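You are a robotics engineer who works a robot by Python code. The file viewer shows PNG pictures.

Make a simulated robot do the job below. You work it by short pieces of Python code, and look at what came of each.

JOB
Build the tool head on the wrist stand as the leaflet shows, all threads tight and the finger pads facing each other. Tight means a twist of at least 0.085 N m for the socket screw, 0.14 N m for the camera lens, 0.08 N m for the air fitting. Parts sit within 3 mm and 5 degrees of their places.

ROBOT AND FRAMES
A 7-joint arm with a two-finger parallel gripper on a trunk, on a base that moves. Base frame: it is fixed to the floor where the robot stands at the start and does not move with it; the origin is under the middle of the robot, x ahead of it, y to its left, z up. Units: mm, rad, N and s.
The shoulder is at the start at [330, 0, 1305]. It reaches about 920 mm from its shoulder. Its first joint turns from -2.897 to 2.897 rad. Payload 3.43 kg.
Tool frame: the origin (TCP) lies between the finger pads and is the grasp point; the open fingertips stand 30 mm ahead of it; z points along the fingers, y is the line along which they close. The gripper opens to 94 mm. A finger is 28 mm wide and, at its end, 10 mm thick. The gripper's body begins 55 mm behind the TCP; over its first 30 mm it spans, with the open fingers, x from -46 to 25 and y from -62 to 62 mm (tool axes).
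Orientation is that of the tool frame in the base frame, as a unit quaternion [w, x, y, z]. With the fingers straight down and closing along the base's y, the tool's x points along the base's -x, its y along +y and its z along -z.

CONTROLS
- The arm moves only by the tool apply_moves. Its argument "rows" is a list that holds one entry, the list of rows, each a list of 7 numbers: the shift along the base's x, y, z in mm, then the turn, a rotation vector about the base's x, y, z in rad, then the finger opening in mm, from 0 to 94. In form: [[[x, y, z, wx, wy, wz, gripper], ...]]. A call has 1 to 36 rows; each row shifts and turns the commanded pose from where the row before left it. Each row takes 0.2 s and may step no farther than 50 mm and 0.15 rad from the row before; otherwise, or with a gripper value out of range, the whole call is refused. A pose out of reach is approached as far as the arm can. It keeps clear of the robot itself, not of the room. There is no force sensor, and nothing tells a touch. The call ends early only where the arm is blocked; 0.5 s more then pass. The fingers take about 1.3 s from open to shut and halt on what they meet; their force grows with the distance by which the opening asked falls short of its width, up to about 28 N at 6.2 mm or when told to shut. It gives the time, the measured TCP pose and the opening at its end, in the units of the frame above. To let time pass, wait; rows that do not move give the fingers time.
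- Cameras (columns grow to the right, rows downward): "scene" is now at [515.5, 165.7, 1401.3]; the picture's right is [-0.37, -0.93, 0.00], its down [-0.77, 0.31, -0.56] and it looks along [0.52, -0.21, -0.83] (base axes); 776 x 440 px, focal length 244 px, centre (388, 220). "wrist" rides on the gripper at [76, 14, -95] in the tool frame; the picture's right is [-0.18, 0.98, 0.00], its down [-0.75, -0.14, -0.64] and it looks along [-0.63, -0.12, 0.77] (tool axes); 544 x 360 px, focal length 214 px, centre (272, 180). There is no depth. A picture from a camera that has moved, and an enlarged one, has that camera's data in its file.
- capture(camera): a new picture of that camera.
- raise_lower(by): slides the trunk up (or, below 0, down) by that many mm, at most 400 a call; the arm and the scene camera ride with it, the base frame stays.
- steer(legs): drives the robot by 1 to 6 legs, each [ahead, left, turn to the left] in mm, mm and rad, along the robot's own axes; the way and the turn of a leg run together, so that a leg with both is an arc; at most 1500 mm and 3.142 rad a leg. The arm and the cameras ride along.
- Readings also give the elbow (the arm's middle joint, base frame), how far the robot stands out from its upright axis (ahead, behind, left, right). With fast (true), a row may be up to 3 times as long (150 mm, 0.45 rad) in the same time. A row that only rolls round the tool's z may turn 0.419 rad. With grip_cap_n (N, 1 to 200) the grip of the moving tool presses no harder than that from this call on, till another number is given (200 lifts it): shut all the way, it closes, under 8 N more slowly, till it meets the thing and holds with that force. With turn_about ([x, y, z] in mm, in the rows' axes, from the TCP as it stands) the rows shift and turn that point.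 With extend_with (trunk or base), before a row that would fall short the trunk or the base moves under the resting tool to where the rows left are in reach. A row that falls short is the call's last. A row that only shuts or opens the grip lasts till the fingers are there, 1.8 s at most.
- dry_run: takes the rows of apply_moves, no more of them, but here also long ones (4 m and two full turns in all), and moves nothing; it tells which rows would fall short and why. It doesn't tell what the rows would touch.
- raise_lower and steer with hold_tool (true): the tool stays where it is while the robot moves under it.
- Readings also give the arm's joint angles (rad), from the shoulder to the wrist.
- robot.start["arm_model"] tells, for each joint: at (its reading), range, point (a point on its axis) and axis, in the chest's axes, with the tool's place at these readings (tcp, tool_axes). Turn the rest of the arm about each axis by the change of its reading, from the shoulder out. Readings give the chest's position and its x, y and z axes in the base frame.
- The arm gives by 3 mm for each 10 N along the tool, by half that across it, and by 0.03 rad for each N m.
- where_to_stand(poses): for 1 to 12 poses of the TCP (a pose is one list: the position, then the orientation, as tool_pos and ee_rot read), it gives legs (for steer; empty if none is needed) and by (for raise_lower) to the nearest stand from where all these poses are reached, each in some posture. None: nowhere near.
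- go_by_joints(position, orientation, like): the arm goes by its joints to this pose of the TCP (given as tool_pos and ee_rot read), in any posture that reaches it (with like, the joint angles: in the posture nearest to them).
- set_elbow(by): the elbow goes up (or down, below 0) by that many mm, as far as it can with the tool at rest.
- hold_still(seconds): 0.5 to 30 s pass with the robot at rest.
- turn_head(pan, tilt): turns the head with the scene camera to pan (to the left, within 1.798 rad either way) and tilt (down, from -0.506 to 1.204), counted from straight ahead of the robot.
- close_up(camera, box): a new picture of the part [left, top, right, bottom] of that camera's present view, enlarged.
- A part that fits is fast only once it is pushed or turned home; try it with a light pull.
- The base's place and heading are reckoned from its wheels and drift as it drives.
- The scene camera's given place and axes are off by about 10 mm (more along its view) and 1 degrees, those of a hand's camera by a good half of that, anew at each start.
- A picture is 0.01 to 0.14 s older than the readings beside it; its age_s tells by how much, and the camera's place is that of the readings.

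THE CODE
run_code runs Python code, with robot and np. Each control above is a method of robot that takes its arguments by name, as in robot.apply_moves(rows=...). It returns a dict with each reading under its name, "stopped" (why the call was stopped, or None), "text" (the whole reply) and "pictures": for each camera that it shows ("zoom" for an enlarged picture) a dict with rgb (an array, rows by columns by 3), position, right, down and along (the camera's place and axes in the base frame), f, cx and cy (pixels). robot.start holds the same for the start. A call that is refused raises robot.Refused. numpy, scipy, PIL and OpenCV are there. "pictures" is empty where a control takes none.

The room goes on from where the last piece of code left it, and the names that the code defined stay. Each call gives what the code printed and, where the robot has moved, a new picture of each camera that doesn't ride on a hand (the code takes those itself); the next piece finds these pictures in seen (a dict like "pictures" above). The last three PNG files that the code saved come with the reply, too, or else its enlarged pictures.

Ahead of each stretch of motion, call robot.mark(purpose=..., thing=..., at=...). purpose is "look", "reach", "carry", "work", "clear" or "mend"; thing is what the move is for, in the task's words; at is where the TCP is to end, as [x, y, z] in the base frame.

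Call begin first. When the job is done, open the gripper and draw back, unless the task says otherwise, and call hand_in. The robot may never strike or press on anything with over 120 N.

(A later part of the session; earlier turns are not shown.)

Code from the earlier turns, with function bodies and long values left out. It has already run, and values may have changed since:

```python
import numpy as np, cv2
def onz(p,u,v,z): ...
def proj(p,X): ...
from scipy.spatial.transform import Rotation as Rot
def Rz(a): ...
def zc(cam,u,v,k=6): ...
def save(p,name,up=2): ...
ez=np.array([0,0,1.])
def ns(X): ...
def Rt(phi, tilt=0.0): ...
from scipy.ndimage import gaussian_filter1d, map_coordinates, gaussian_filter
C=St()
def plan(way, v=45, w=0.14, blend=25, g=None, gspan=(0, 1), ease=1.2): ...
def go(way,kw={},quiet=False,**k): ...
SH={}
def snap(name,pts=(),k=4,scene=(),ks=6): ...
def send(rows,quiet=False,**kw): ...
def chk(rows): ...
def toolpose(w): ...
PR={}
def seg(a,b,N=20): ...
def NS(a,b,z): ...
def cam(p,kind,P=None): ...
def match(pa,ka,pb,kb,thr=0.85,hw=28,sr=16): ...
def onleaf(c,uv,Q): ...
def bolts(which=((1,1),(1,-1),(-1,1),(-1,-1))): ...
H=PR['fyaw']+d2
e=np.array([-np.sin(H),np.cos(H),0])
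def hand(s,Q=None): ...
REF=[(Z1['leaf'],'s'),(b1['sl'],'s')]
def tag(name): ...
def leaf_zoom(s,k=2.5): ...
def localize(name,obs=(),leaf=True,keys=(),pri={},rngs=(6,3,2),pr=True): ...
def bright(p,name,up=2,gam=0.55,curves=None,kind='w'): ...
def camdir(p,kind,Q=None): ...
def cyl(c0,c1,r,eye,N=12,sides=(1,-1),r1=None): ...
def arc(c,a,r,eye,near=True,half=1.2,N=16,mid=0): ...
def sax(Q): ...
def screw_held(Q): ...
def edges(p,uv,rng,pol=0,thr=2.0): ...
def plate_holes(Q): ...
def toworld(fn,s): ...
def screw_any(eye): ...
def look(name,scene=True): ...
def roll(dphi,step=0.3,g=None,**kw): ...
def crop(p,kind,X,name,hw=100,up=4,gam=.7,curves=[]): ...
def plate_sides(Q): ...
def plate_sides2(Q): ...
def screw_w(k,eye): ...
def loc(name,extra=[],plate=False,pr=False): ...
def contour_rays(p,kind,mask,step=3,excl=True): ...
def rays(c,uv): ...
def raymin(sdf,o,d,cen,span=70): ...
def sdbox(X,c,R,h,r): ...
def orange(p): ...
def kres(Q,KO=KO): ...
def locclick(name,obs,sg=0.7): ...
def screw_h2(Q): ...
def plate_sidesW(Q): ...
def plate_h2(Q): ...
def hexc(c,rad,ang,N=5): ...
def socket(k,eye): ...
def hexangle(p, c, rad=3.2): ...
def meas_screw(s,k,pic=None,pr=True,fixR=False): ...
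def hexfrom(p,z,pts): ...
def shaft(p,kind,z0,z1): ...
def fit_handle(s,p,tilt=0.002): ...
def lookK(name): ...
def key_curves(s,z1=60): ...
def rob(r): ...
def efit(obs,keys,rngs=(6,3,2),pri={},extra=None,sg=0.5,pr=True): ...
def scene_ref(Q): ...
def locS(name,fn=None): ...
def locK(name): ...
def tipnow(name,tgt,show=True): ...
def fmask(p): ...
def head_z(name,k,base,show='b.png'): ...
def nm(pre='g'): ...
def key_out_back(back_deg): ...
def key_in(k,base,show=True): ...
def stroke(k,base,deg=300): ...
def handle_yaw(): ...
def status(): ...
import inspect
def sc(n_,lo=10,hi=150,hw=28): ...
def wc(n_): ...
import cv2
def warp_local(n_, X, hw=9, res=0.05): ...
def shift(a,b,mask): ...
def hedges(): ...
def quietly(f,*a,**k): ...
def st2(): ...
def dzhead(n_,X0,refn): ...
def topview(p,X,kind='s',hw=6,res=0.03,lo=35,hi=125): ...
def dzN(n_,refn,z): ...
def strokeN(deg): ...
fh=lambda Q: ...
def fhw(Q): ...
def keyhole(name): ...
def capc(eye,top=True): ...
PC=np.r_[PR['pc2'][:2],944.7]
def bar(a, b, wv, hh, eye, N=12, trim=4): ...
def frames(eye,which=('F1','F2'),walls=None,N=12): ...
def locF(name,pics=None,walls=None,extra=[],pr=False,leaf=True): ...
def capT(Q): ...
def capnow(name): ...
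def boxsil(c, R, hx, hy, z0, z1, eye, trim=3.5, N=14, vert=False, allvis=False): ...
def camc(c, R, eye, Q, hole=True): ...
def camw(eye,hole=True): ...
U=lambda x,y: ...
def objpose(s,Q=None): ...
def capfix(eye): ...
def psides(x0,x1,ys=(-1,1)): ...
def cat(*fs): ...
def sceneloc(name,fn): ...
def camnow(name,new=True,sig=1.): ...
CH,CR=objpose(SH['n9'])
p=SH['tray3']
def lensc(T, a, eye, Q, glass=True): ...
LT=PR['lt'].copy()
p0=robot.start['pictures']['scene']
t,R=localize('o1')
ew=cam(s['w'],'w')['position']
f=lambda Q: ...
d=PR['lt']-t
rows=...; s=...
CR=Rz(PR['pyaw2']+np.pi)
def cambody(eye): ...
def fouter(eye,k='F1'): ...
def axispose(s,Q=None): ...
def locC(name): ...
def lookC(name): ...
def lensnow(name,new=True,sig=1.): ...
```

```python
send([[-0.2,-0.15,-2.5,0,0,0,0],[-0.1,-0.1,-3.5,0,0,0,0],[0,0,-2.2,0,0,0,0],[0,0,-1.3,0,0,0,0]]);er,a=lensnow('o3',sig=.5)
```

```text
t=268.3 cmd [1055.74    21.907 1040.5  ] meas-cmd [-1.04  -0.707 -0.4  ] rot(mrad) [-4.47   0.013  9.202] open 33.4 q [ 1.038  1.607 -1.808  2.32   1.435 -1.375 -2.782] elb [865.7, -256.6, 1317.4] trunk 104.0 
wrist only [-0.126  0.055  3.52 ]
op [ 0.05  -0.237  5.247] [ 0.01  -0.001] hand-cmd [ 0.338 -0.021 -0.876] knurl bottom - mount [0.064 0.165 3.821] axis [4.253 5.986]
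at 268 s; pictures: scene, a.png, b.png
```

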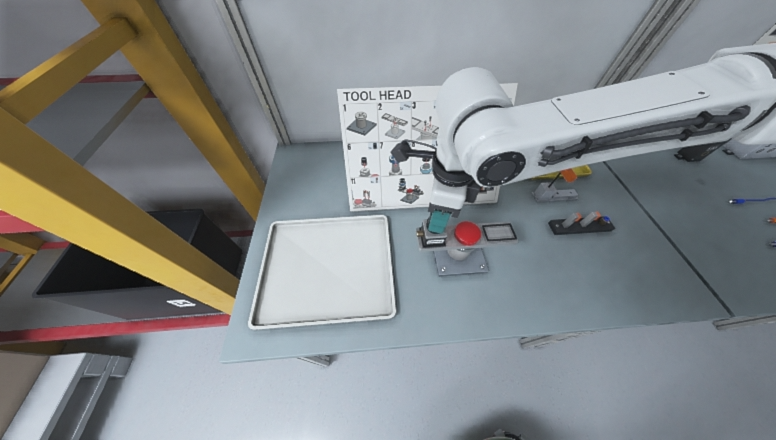

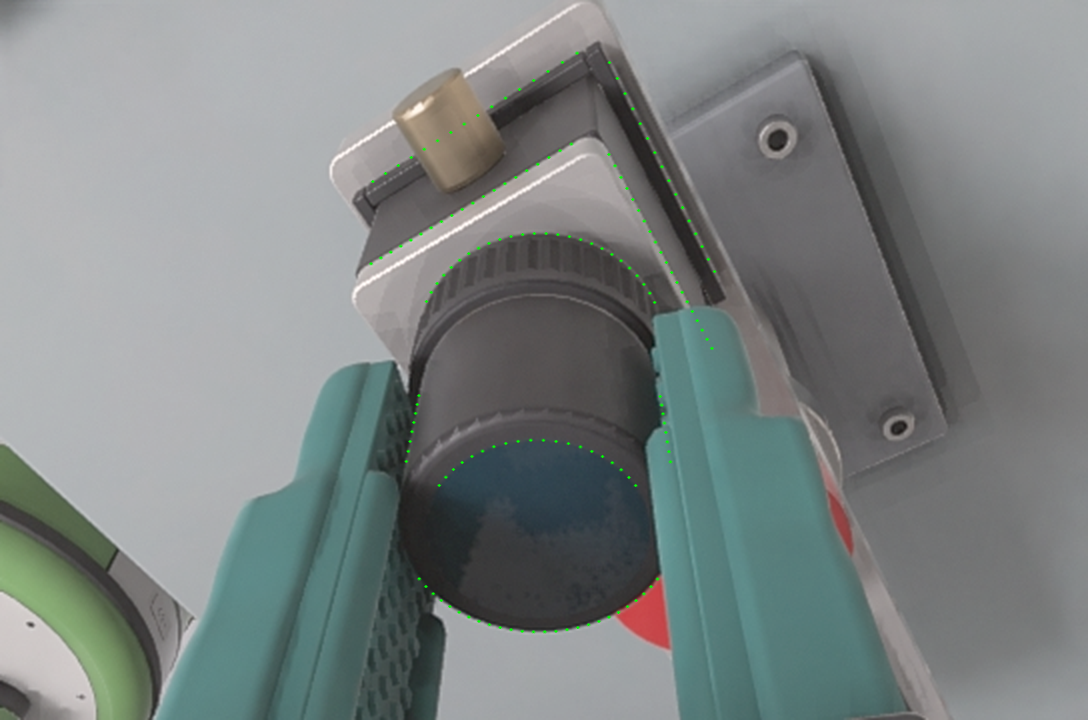

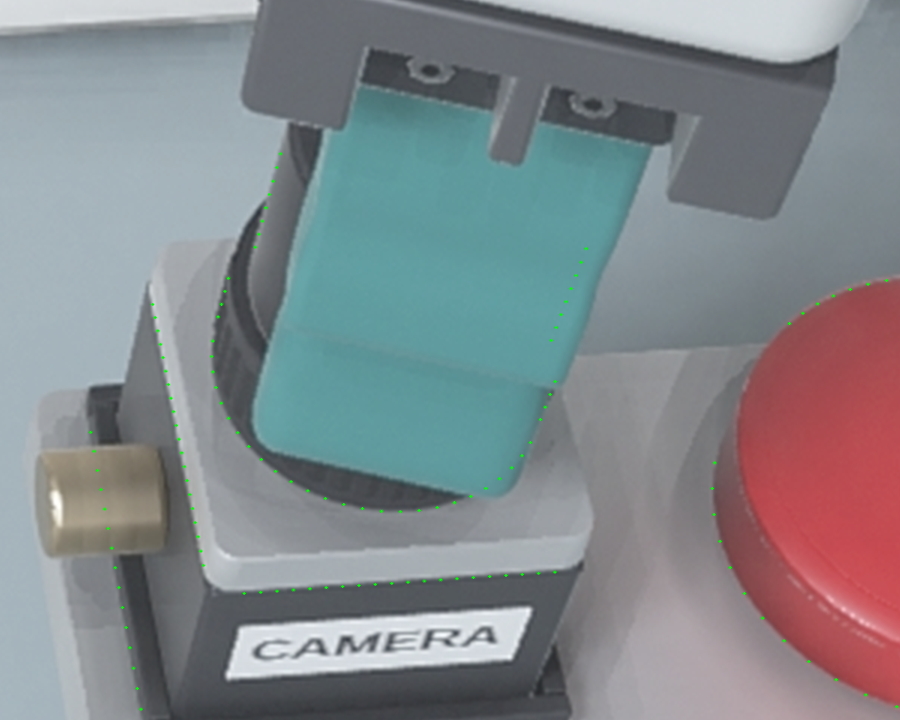

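```python
robot.mark(purpose='work',thing='screw the camera lens in',at=list(C.p+[0,0,-2]))
send([[0,0,-1.6,0,0,-0.12,0]],quiet=True);roll(-np.radians(318),0.36);er,a=lensnow('o4',sig=.7)
```

```text
t=272.6 cmd [1055.74    21.907 1038.9  ] meas-cmd [-0.74  -1.107  1.1  ] rot(mrad) [-4.319 -4.166  4.974] open 33.4 q [ 1.075  1.255 -1.611  2.316  1.304 -1.759  2.824] elb [847.0, -250.3, 1194.6] trunk 104.0 
wrist only [-0.358  0.152  3.343]
op [ 0.018 -0.258  5.302] [0.01  0.002] hand-cmd [0.041 0.355 0.522] knurl bottom - mount [-0.277  0.245  3.564] axis [4.937 3.366]
at 273 s; pictures: scene, a.png, b.png
```

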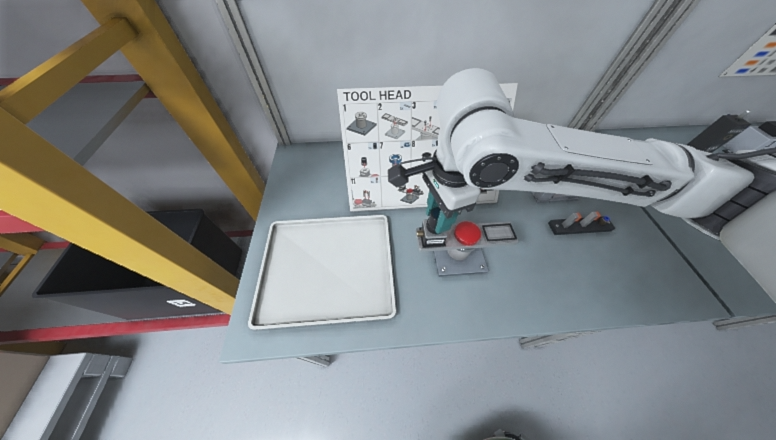

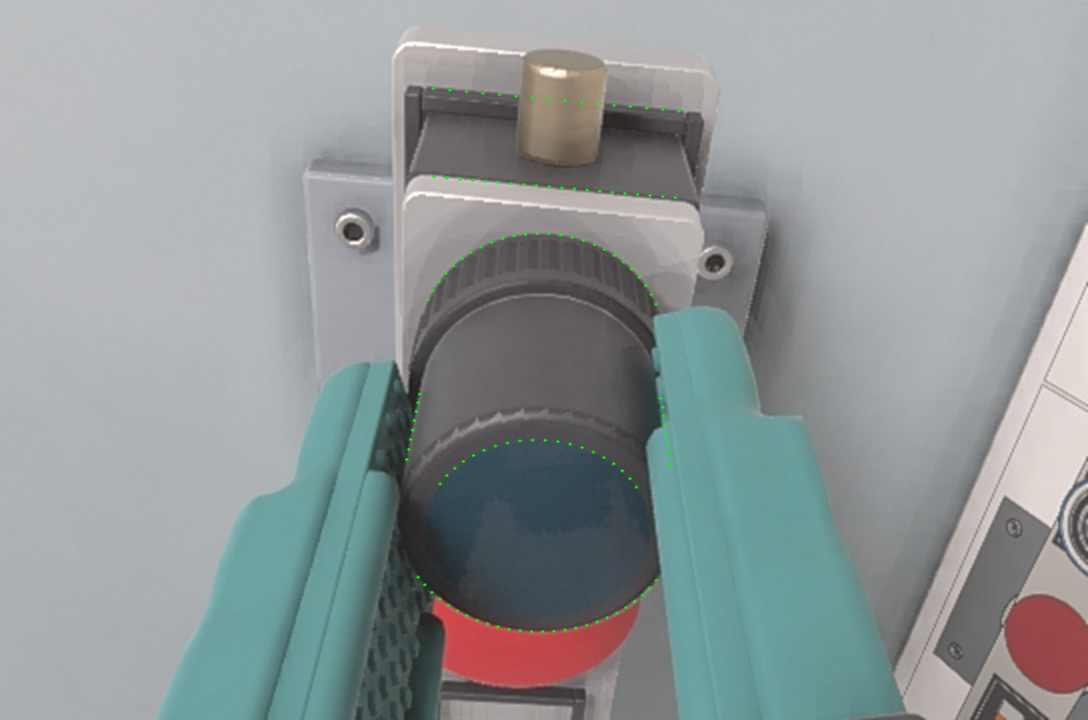

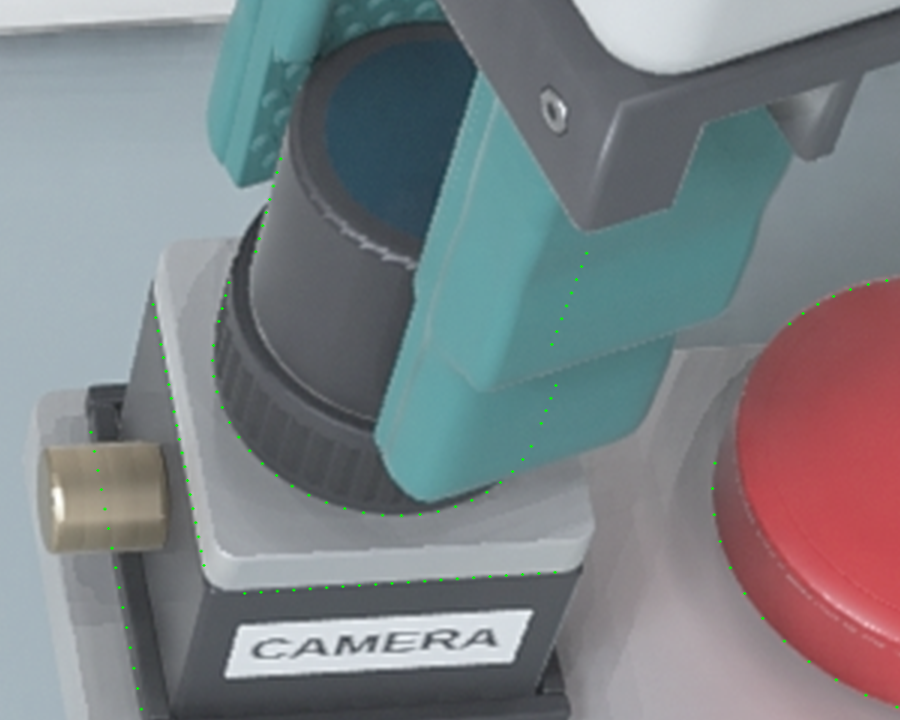

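```python
def regrip_stroke(back,fwd,gopen,up,push,**kw):
    rows=[[0,0,0,0,0,0,gopen],[0,0,up,0,0,0.14,gopen]]
    rest=np.radians(back)-0.14;N=int(np.ceil(rest/0.41+.5));wv=np.ones(N);wv[-1]=.5;rows+=[[0,0,0,0,0,a,gopen] for a in wv/wv.sum()*rest]
    rows+=[[0,0,0,0,0,0,0]]
    send(rows,quiet=True,**kw);g0=C.r['opening']
    if fwd:
        rows=[[0,0,-push,0,0,-0.14,0]];rest=np.radians(fwd)-0.14;N=int(np.ceil(rest/0.38+.5));wv=np.ones(N);wv[-1]=.5;rows+=[[0,0,0,0,0,-a,0] for a in wv/wv.sum()*rest]
        send(rows)
regrip_stroke(330,332,46,2.5,2.2);er,a=lensnow('o5',sig=1.)
```

```text
t=281.7 cmd [1055.74    21.907 1039.2  ] meas-cmd [ 0.76   0.593 -0.1  ] rot(mrad) [-2.725  2.926  0.304] open 33.4 q [ 1.075  1.213 -1.63   2.3    1.262 -1.77   2.847] elb [844.1, -242.5, 1192.6] trunk 91.0 
wrist only [-0.137  0.11   2.692]
op [-0.955 -0.282  5.719] [0.014 0.004] hand-cmd [ 0.51   1.071 -0.099] knurl bottom - mount [-0.083  0.168  2.834] axis [1.605 7.07 ]
at 282 s; pictures: scene, a.png, b.png
```

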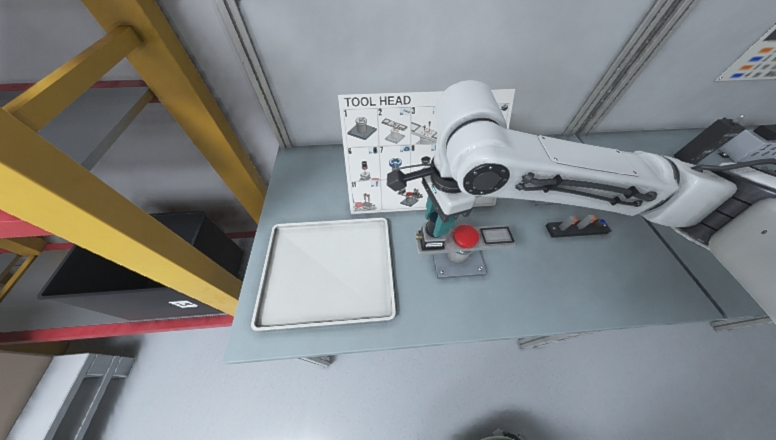

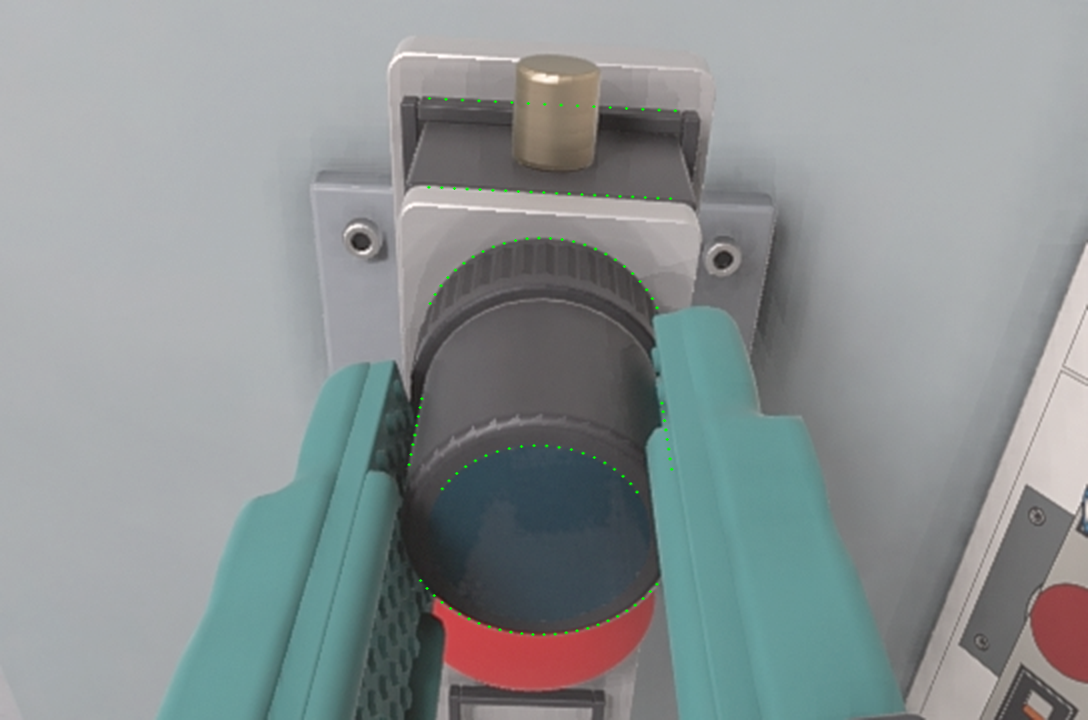

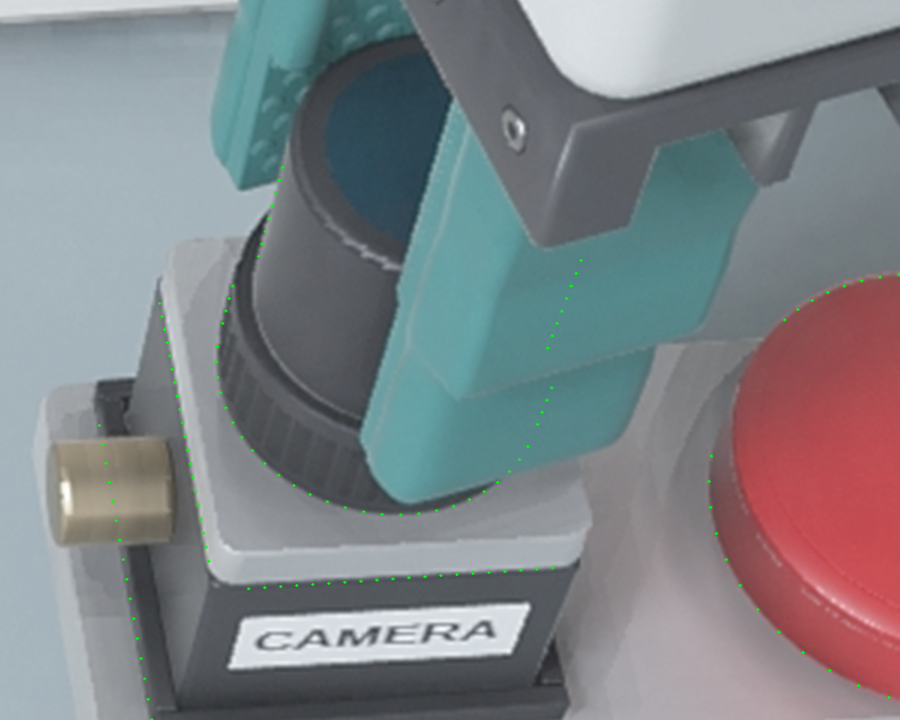

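```python
regrip_stroke(332,332,46,1.3,2.0);er,a=lensnow('o6',sig=1.)
if 1.7<er[2]<2.5: regrip_stroke(332,332,46,1.3,2.0);er,a=lensnow('o7',sig=1.)
```

```text
t=290.7 cmd [1055.74    21.907 1038.5  ] meas-cmd [-1.34   0.393  0.3  ] rot(mrad) [-7.018  1.665  1.667] open 33.0 q [ 1.077  1.203 -1.639  2.295  1.248 -1.77   2.84 ] elb [842.5, -243.9, 1195.1] trunk 87.0 
wrist only [-0.121  0.084  1.909]
op [-1.11  -0.292  5.679] [0.015 0.006] hand-cmd [ 0.473  1.158 -0.228] knurl bottom - mount [-0.075  0.161  2.047] axis [3.194 8.313]
t=299.9 cmd [1055.74    21.907 1037.8  ] meas-cmd [-1.44  -0.107  0.6  ] rot(mrad) [-7.019  1.665  7.323] open 33.0 q [ 1.079  1.225 -1.641  2.302  1.262 -1.754  2.843] elb [846.3, -245.1, 1195.8] trunk 92.0 
wrist only [-0.14   0.094  1.109]
op [-0.514 -0.32   6.03 ] [0.014 0.005] hand-cmd [0.296 0.684 0.028] knurl bottom - mount [-0.098  0.17   1.243] axis [5.715 6.082]
at 300 s; pictures: scene, a.png, b.png
```

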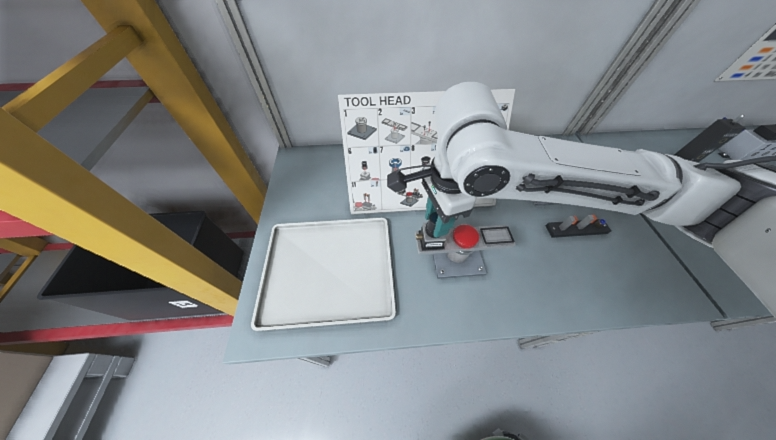

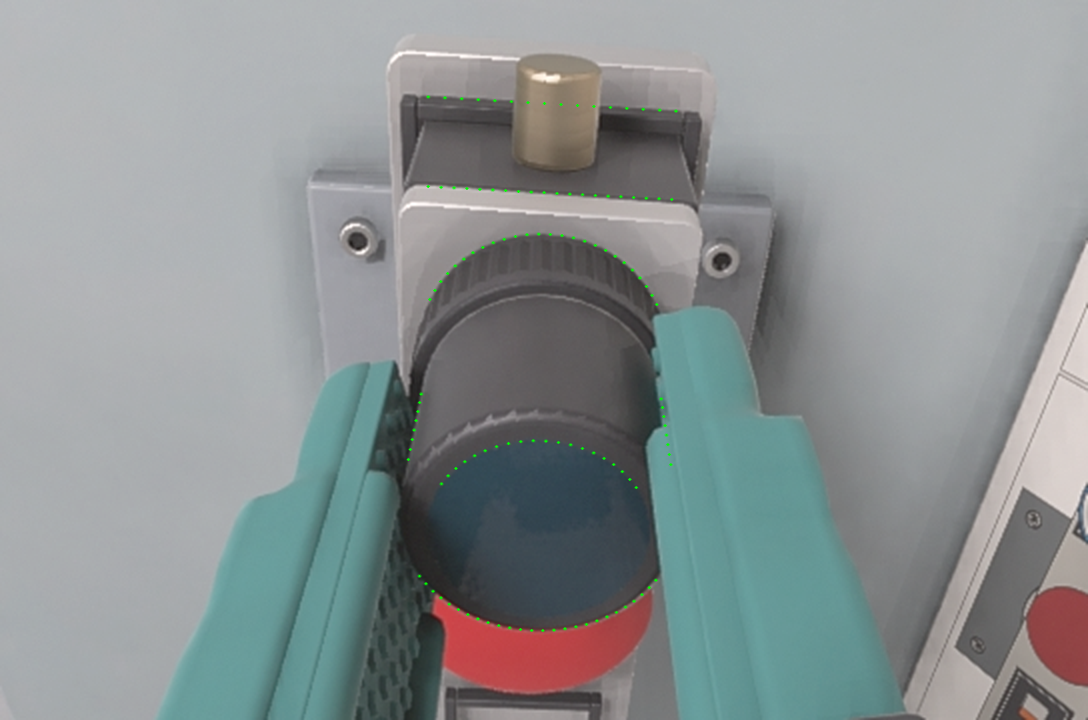

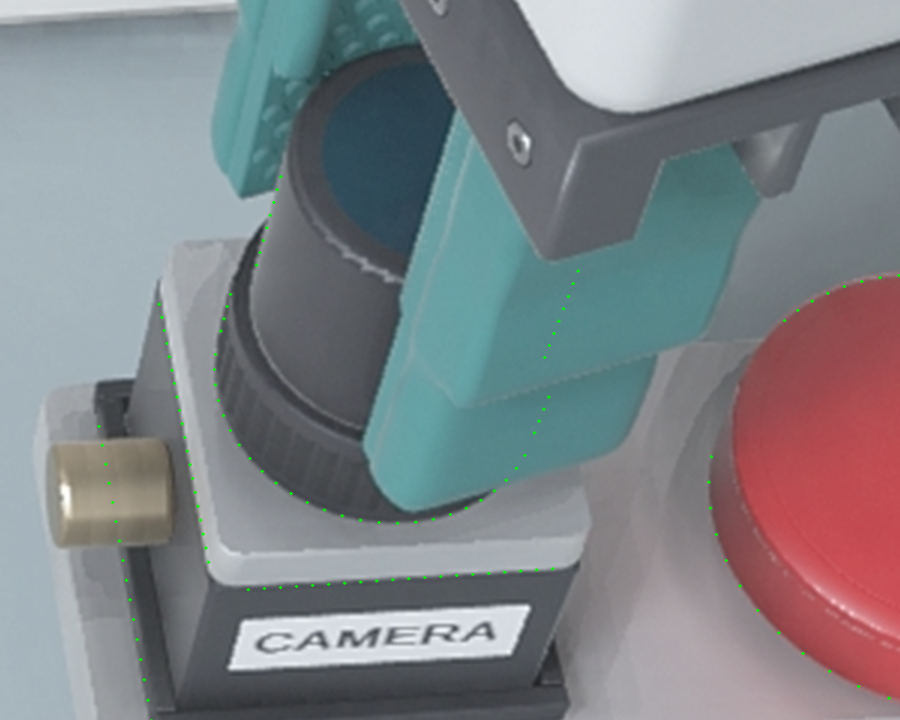

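```python
regrip_stroke(332,332,46,1.3,2.0,grip_cap_n=14);er,a=lensnow('o8',sig=1.)
```

```text
t=309.4 cmd [1055.74    21.907 1037.1  ] meas-cmd [-0.04   1.193  0.   ] rot(mrad) [-0.1   -2.826 11.607] open 33.7 q [ 1.079  1.222 -1.637  2.304  1.262 -1.756  2.838] elb [845.7, -246.8, 1193.3] trunk 92.0 
wrist only [-0.371  0.068  0.655]
op [-1.133 -0.207  4.628] [0.009 0.005] hand-cmd [-0.037  1.265 -0.978] knurl bottom - mount [-0.25   0.184  0.94 ] axis [7.727 6.646]
at 309 s; pictures: scene, a.png, b.png
```

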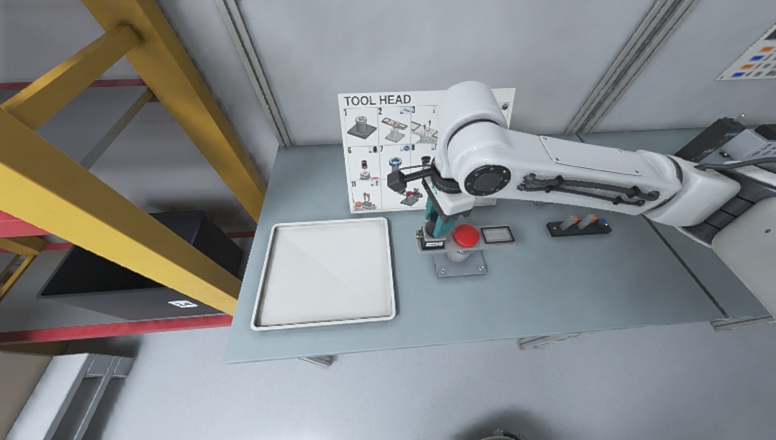

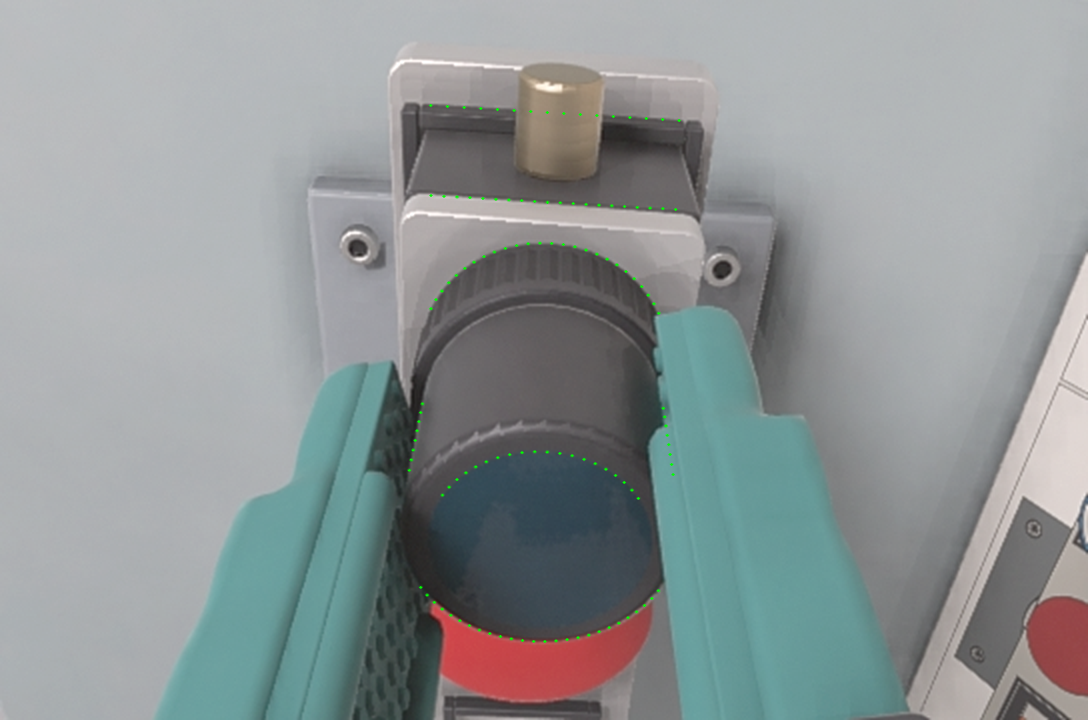

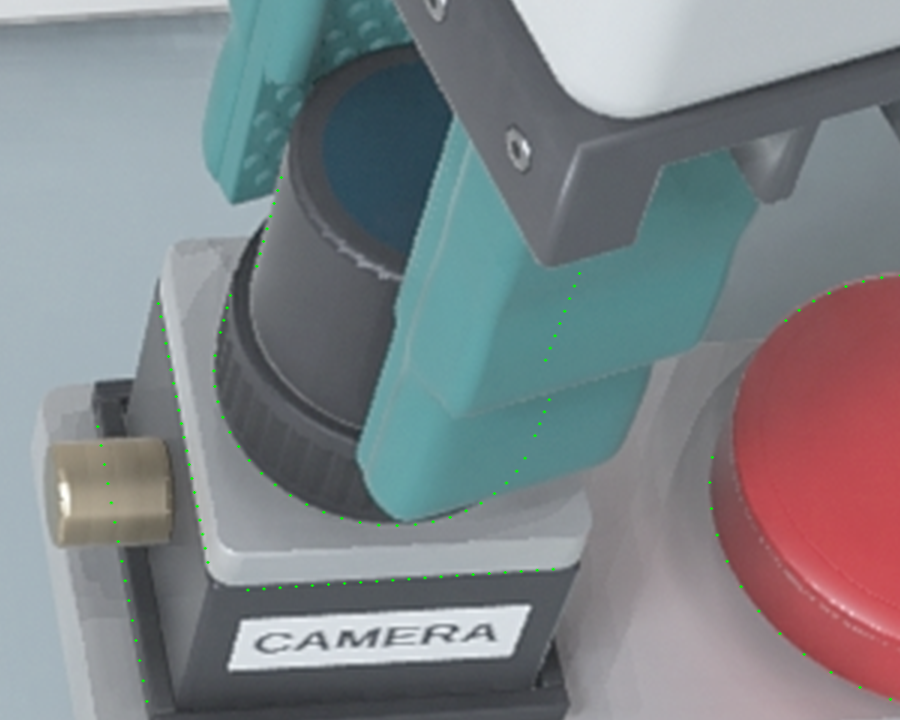

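```python
def knurl(name):
    s=SH[name];z=s.setdefault('kn',None)
    if z is None: z=zc('wrist',268,108,6);z['shot']='d_'+name;s['kn']=z
    T,a=axispose(s);A=np.radians(np.arange(-40,40,0.2));e=cam(z,'w')['position']-T;a0=np.arctan2(e[1],e[0]) if 'KA' not in globals() or KA is None else KA
    P=np.array([[T[:]+zz*a+19*np.array([np.cos(a0+x),np.sin(a0+x),0]) for x in A] for zz in np.linspace(37,43,13)])
    uv=np.array(proj(cam(z,'w'),P.reshape(-1,3)));uv=uv if uv.shape[1]==2 else uv.T
    im=cv2.remap(z['rgb'].astype(np.float32).mean(2),uv[:,0].reshape(13,-1).astype(np.float32),uv[:,1].reshape(13,-1).astype(np.float32),cv2.INTER_CUBIC).mean(0)
    im=im/gaussian_filter1d(im,40)-1;return A,im,a0,z
KA=None;A,k0,KA,z0=knurl('o8')
send([[0,0,0,0,0,-np.radians(3),0]]*2);er,a=quietly(lensnow,'o9',sig=.5);A,k1,_,z1=knurl('o9')
ns_=np.arange(20,70);amp=[abs((k0*np.exp(1j*n*A)*np.hanning(len(A))).sum()) for n in ns_];n=ns_[np.argmax(amp)]
ph_=[np.angle((k*np.exp(1j*n*A)*np.hanning(len(A))).sum()) for k in (k0,k1)];print('ridges',n,'world turn of knurl deg',np.degrees(np.angle(np.exp(1j*(ph_[1]-ph_[0])))/n),'period',360/n,er)
save(np.concatenate([z0['rgb'],z1['rgb']],0),'a.png',1.5)
```

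```text
t=310.1 cmd [1055.74    21.907 1037.1  ] meas-cmd [-0.44   1.193  0.1  ] rot(mrad) [-0.497 -5.638 15.661] open 33.7 q [ 1.082  1.206 -1.63   2.307  1.251 -1.77   2.936] elb [845.6, -245.2, 1188.4] trunk 92.0 
ridges 40 world turn of knurl deg -0.17837934902693928 period 9.0 [-0.288  0.175  1.102]
at 310 s; pictures: scene, b.png, a.png
```

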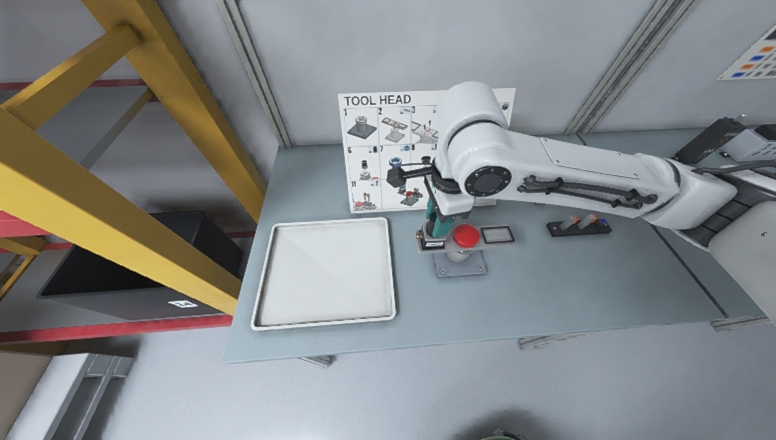

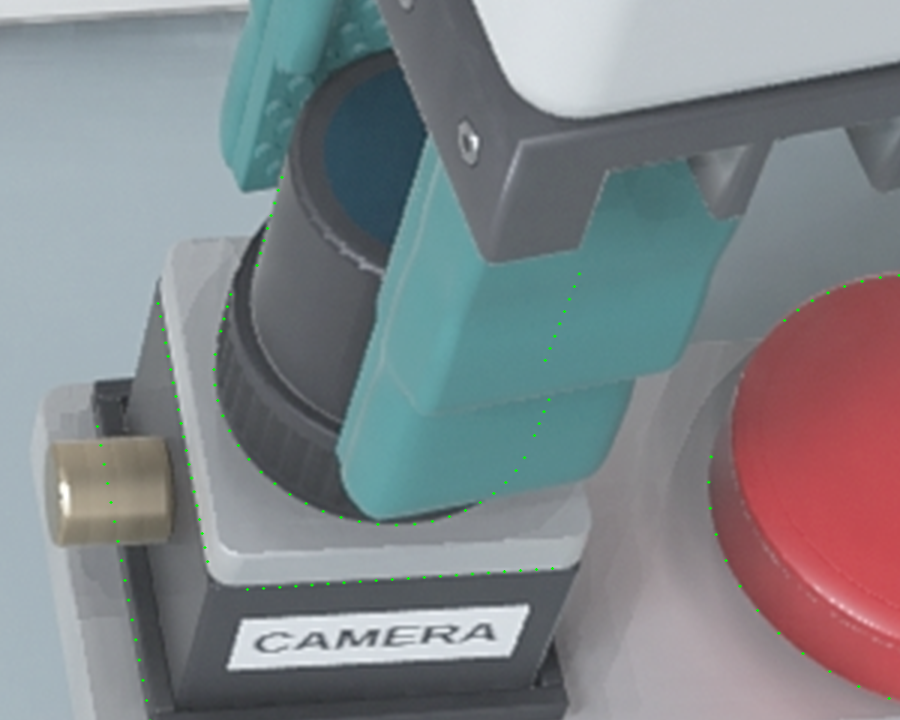

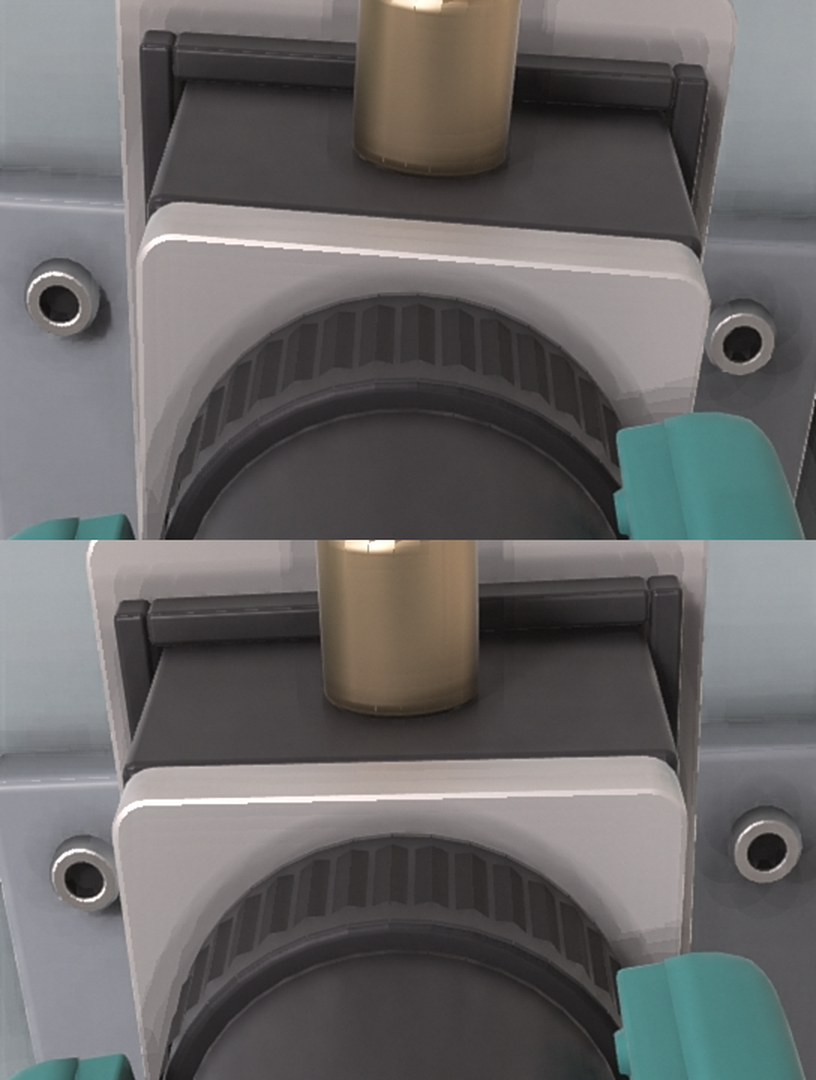

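```python
T,a=axispose(SH['o9']);LTOP=T.copy();print('lens top',T,T-CH)
def q4(R): x=Rot.from_matrix(R).as_quat();return [x[3],x[0],x[1],x[2]]
poses=[[1214,-578,905]+q4(Rt(0)),[1190,-480,895]+q4(Rt(0)),[1228,-365,918]+q4(Rt(np.pi/2)),[CH[0],CH[1],1090]+q4(Rt(0)),[962,-449,910]+q4(Rt(np.pi/2)),[1000,-170,1000]+q4(Rt(np.pi/2))]
r=robot.where_to_stand(poses=[[float(v) for v in p] for p in poses]);print(r['text'])
print(ns(np.array([648,43,0.])),[np.round(ns(np.array(p[:3],float))) for p in poses],C.r['stands out'])
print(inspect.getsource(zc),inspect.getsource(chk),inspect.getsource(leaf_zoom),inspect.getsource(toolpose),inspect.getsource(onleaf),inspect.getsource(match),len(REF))
am=robot.start['arm_model'];print(am)
```

```text
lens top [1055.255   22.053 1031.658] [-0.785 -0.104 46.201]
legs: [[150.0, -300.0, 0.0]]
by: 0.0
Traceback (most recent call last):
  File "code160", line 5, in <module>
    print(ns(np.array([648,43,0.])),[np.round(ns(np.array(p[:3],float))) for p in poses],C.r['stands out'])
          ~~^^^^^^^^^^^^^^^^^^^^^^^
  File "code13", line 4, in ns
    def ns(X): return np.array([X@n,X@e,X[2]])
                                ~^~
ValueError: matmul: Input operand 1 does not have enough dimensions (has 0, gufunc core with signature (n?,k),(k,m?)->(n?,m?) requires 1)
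at 310 s; pictures: scene
```

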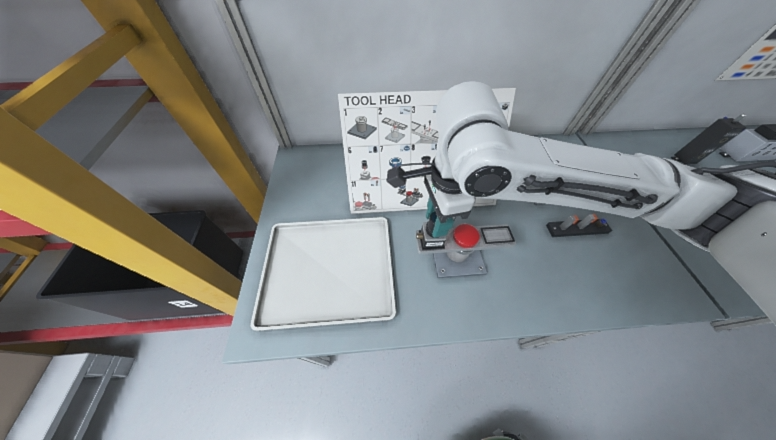

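```python
print(e);n=np.array([np.cos(H),np.sin(H),0.]);e=np.array([-np.sin(H),np.cos(H),0.]);print(n,e,NS(1,0,0))
print(ns(np.array([648,43,0.])),ns(np.array([798,-257,0.])),[np.round(ns(np.array(p[:3],float))) for p in poses],C.r['stands out'])
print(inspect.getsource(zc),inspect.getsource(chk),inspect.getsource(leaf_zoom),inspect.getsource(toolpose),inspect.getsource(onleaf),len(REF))
am=robot.start['arm_model'];print(am)
import types
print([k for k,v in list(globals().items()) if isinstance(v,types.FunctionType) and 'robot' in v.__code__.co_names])
```

```text
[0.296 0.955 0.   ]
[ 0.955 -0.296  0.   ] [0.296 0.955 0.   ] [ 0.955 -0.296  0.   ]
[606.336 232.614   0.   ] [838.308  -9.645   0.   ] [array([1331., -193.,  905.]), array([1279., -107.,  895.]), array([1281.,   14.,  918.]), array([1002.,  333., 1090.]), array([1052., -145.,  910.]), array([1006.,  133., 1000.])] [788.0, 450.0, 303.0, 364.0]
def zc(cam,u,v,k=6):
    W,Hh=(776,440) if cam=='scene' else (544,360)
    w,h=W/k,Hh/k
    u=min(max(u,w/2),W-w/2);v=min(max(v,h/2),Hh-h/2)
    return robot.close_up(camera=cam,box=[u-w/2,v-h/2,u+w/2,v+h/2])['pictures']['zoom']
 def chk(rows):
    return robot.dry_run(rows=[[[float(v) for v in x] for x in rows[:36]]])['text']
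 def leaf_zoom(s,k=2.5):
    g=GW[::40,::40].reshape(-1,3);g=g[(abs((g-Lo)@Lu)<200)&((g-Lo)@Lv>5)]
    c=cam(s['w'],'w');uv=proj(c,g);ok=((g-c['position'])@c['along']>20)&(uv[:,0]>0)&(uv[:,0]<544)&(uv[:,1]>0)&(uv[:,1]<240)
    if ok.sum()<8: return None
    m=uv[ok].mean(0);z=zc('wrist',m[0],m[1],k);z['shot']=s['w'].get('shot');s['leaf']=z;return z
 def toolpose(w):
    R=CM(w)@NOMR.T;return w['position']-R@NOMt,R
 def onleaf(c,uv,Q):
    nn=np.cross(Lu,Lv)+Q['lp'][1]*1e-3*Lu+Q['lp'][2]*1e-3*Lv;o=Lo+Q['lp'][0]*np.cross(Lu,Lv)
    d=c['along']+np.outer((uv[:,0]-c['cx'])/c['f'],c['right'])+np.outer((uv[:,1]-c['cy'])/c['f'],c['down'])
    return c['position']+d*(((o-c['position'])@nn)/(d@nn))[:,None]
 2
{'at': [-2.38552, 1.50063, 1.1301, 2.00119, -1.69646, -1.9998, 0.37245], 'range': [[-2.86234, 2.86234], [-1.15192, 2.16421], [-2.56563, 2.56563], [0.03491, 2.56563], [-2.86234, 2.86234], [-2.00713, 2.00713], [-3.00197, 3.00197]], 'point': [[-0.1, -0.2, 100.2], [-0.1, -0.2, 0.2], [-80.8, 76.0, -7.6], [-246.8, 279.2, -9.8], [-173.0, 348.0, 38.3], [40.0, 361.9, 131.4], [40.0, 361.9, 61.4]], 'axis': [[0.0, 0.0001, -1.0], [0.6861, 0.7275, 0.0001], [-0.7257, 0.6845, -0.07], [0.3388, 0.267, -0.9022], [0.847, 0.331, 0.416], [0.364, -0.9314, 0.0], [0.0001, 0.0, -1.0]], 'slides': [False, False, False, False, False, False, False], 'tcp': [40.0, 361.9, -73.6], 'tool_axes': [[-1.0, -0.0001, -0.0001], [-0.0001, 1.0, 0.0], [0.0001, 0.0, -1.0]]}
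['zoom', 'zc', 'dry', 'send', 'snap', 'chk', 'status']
at 310 s; pictures: none, as the robot has not moved
```

```python
save(SH['o9']['w'],'a.png',2);save(SH['o2']['w'],'b.png',2)
for uv in ((965,585),(995,585),(612,612)): print('leg foot',ns(onz(cam(p0,'s0'),uv[0]/2,uv[1]/2,0)))
print(robot.start['text'])
p=zc('scene',500,420,4);bright(p,'c.png',up=1.5,gam=.7,kind='s')
```

```text
leg foot [ 850.031 -272.847    0.   ]
leg foot [ 843.022 -360.206    0.   ]
leg foot [854.853 740.901   0.   ]
clock: 0.0
tool_pos: [370.8, 361.9, 1230.3]
ee_rot: [0.0, 0.0, 1.0, 0.0]
opening: 94.1
joint angles: [-2.386, 1.501, 1.129, 2.002, -1.696, -2.0, 0.372]
elbow: [84.3, 279.2, 1293.8]
trunk travel left (down, up): [-500.0, 110.0]
robot x, y, heading: [0.1, 1.3, -0.004]
stands out: [552.0, 450.0, 472.0, 290.0]
chest position: [328.9, 0.4, 1305.4]
chest axes: [[1.0, 0.0, 0.0], [0.0, 1.0, -0.0001], [0.0, 0.0001, 1.0]]
head pan, tilt: [-0.382, 0.983]
Traceback (most recent call last):
  File "code162", line 4, in <module>
    p=zc('scene',500,420,4);bright(p,'c.png',up=1.5,gam=.7,kind='s')
                            ~~~~~~^^^^^^^^^^^^^^^^^^^^^^^^^^^^^^^^^^
  File "code56", line 9, in bright
    draw(q,kind,curves or [],name,up)
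    ~~~~^^^^^^^^^^^^^^^^^^^^^^^^^^^^^
  File "code36", line 62, in draw
    im=np.array(Image.fromarray(p['rgb']).resize((p['rgb'].shape[1]*up,p['rgb'].shape[0]*up),Image.LANCZOS));c=cam(p,kind)
                ~~~~~~~~~~~~~~~~~~~~~~~~~~~~~~~~^^^^^^^^^^^^^^^^^^^^^^^^^^^^^^^^^^^^^^^^^^^^^^^^^^^^^^^^^^^
TypeError: 'float' object cannot be interpreted as an integer
at 310 s; pictures: a.png, b.png
```

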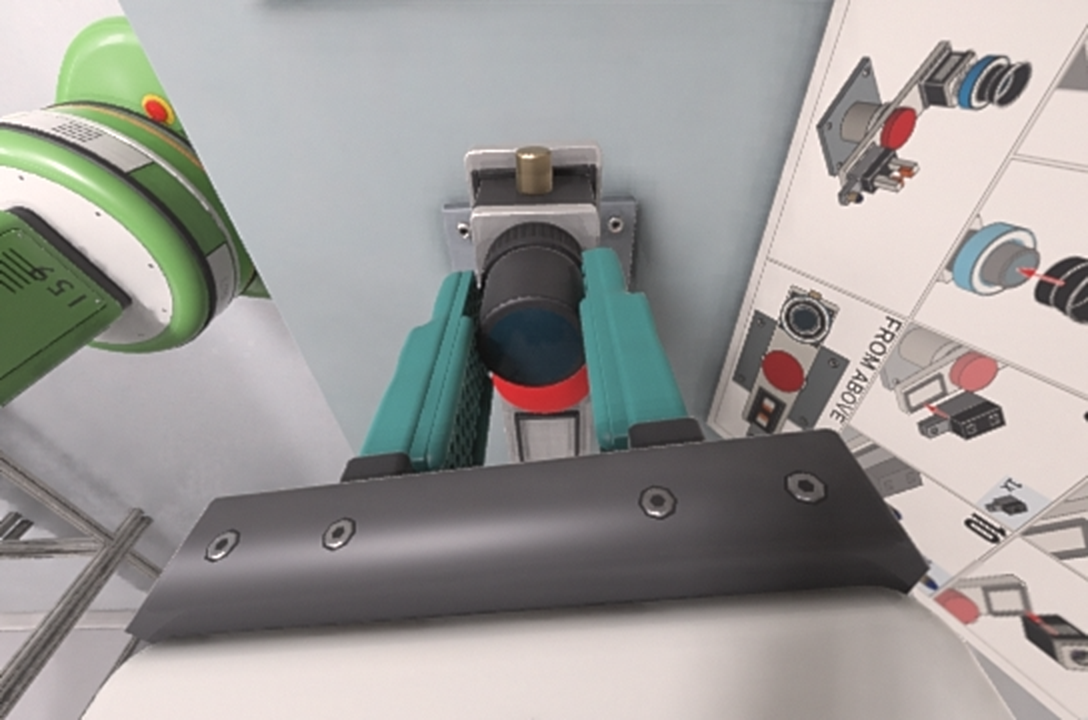

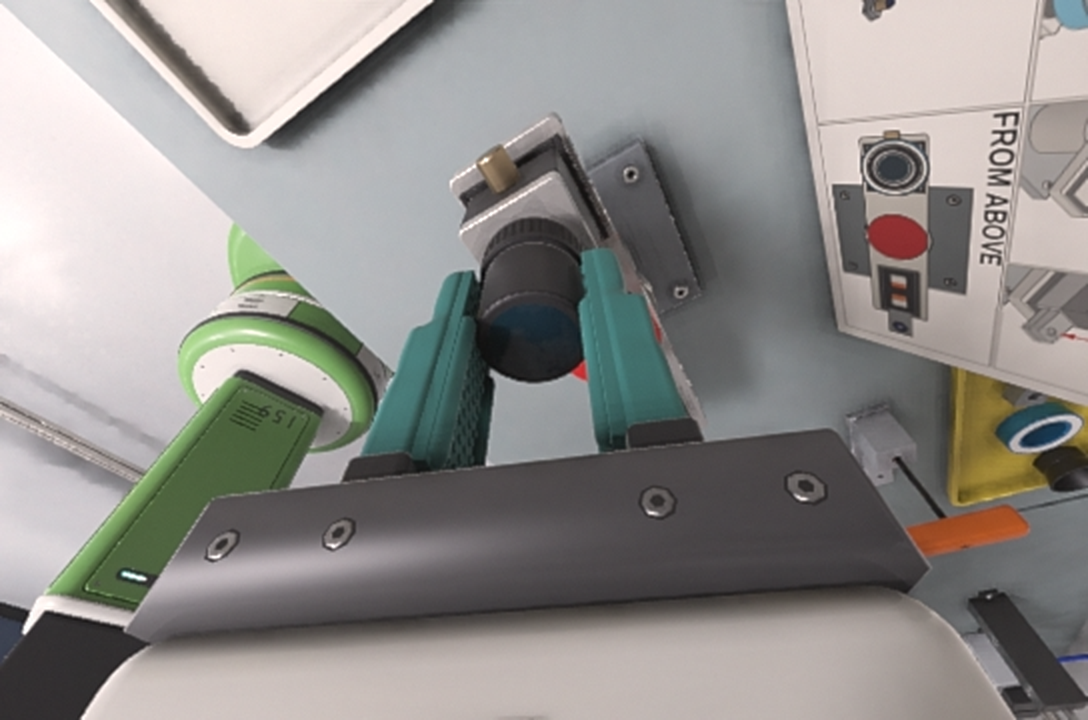

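```python
p=zc('scene',500,420,4);bright(p,'c.png',up=1,gam=.7,kind='s');c=cam(robot.capture(camera='scene')['pictures']['scene'],'s');ax0=np.array([318.3,43.4,0])
for z in (100,300,700): print(z,[np.round(onz(c,u,439,z)-ax0)[:2].tolist() for u in (300,400,470,500,530,600,700)])
cw=cam(SH['o9']['w'],'w');cw2=cam(SH['o2']['w'],'w')
for z in (600,700,750,800): print('turret rim',z,[np.round(np.linalg.norm((onz(cw2,u/2,v/2,z)-ax0)[:2])) for u,v in ((180,350),(240,310),(330,335),(378,400),(340,448))])
for z in (150,250,350): print('base',z,[np.round(onz(cw,u/2,v/2,z)-ax0)[:2].tolist() for u,v in ((60,90),(65,40),(90,15),(125,20),(155,108),(268,296),(240,295))])
```

```text
100 [[486.0, 563.0], [335.0, 185.0], [229.0, -80.0], [183.0, -194.0], [137.0, -308.0], [31.0, -575.0], [-123.0, -958.0]]
300 [[492.0, 504.0], [363.0, 183.0], [273.0, -42.0], [235.0, -139.0], [196.0, -235.0], [105.0, -462.0], [-25.0, -787.0]]
700 [[503.0, 386.0], [420.0, 180.0], [362.0, 35.0], [337.0, -27.0], [312.0, -90.0], [254.0, -235.0], [170.0, -445.0]]
turret rim 600 [np.float64(184.0), np.float64(259.0), np.float64(277.0), np.float64(236.0), np.float64(141.0)]
turret rim 700 [np.float64(257.0), np.float64(350.0), np.float64(373.0), np.float64(324.0), np.float64(200.0)]
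turret rim 750 [np.float64(309.0), np.float64(398.0), np.float64(421.0), np.float64(373.0), np.float64(257.0)]
turret rim 800 [np.float64(366.0), np.float64(447.0), np.float64(469.0), np.float64(425.0), np.float64(320.0)]
base 150 [[-151.0, 239.0], [-64.0, 290.0], [13.0, 300.0], [64.0, 275.0], [-6.0, 155.0], [-107.0, -267.0], [-174.0, -240.0]]
base 250 [[-57.0, 219.0], [21.0, 266.0], [90.0, 275.0], [136.0, 252.0], [73.0, 144.0], [-18.0, -235.0], [-78.0, -210.0]]
base 350 [[36.0, 200.0], [105.0, 241.0], [166.0, 249.0], [207.0, 229.0], [152.0, 133.0], [71.0, -202.0], [18.0, -181.0]]
at 310 s; pictures: c.png
```

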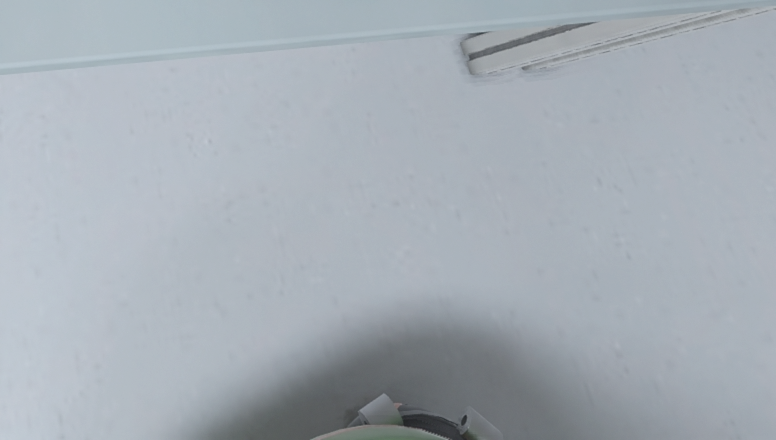

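```python
DB=np.array([40.,-311,0])
def drylong(way):
    rows=[];P,R=C.p,C.R
    for X,Rn in way: rows.append(list(X-P)+list(Rot.from_matrix(Rn@R.T).as_rotvec())+[60]);P,R=X,Rn
    return robot.dry_run(rows=[[[float(v) for v in x] for x in rows]])['text']
W=lambda X,ph:(np.array(X,float)-DB,Rt(ph))
up=(C.p+[0,0,45],C.R)
print(drylong([up,W([1190,-480,1000],-1.57),W([1190,-480,895],-1.57),W([1190,-480,1020],-1.4),W([1080,-150,1090],-.3),W([CH[0],CH[1],1085],.5),W([CH[0],CH[1],1030],.5),W([CH[0],CH[1],1085],.5),W([1120,-300,1080],.9),W([1214,-578,960],1.57),W([1214,-578,900],1.57)]))
print(drylong([up,W([1214,-578,1000],-.5),W([1214,-578,900],1.),W([1214,-578,1020],1.),W([CH[0],CH[1],1105],1.),W([CH[0],CH[1],1060],1.),W([1228,-365,1000],1.57),W([1228,-365,915],1.57),W([1011,-123,1020],1.57),W([1011,-123,990],1.57)]))
print(drylong([up,W([962,-449,1000],0),W([962,-449,908],1.57),W([997,-170,1020],3.),W([997,-170,990],4.4),W([997,-170,990],2.),W([997,-170,990],0),W([997,-170,990],-1.1)]))
```

```text
every row is in reach
every row is in reach
would fall short: row 4, 5 (row 4: joint 3, 4 at its end (1 is at the shoulder); short by 90.0 mm and 0.419 rad; another posture of the arm reaches the last pose; with extend_with the robot looks for a place from which the rows are in reach)
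at 310 s; pictures: scene
```

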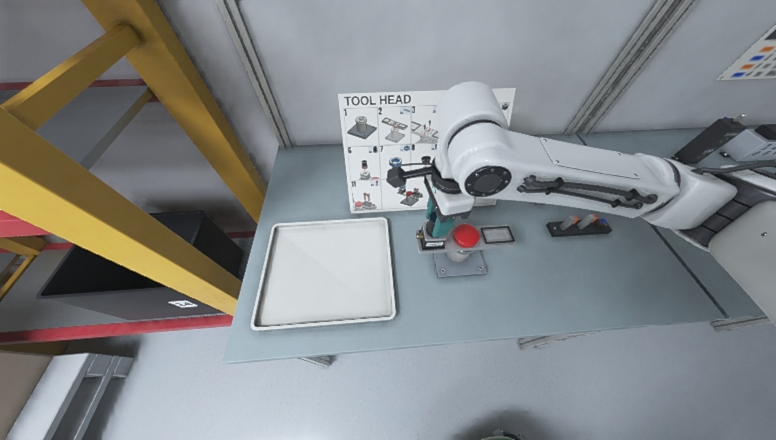

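```python
for (nn_,ss_) in ((705,-70),(700,-100),(690,-120)):
    DB=NS(nn_,ss_,0)-np.array([648,43,0.]);print(nn_,ss_,np.round(DB))
    print(drylong([up,W([1190,-480,1000],-1.57),W([1190,-480,895],-1.57),W([1190,-480,1020],-1.4),W([1080,-150,1090],-.3),W([CH[0],CH[1],1085],.5),W([CH[0],CH[1],1030],.5),W([CH[0],CH[1],1085],.5),W([1120,-300,1080],.9),W([1214,-578,960],1.57),W([1214,-578,900],1.57)]))
    print(drylong([up,W([1214,-578,1000],-.5),W([1214,-578,900],1.),W([1214,-578,1020],1.),W([CH[0],CH[1],1105],1.),W([CH[0],CH[1],1060],1.),W([1228,-365,1000],1.57),W([1228,-365,915],1.57),W([1011,-123,1020],1.57),W([1011,-123,990],1.57)]))
    print(drylong([up,W([962,-449,1000],0),W([962,-449,908],1.57),W([962,-449,1000],1.57),W([997,-170,1020],3.),W([997,-170,1005],4.4),W([997,-170,1005],2.),W([997,-170,1005],0),W([997,-170,1005],-.9)]))
    print(drylong([up,W([992,-353,1000],0),W([992,-353,935],1.57),W([992,-353,1000],1.57),W([1011,-123,1070],3.),W([1011,-123,1040],4.71)]))
```

```text
705 -70 [   5. -318.    0.]
every row is in reach
every row is in reach
every row is in reach
every row is in reach
700 -100 [  -9. -345.    0.]
every row is in reach
every row is in reach
every row is in reach
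every row is in reach
690 -120 [ -24. -362.    0.]
every row is in reach
every row is in reach
every row is in reach
every row is in reach
at 310 s; pictures: scene
```

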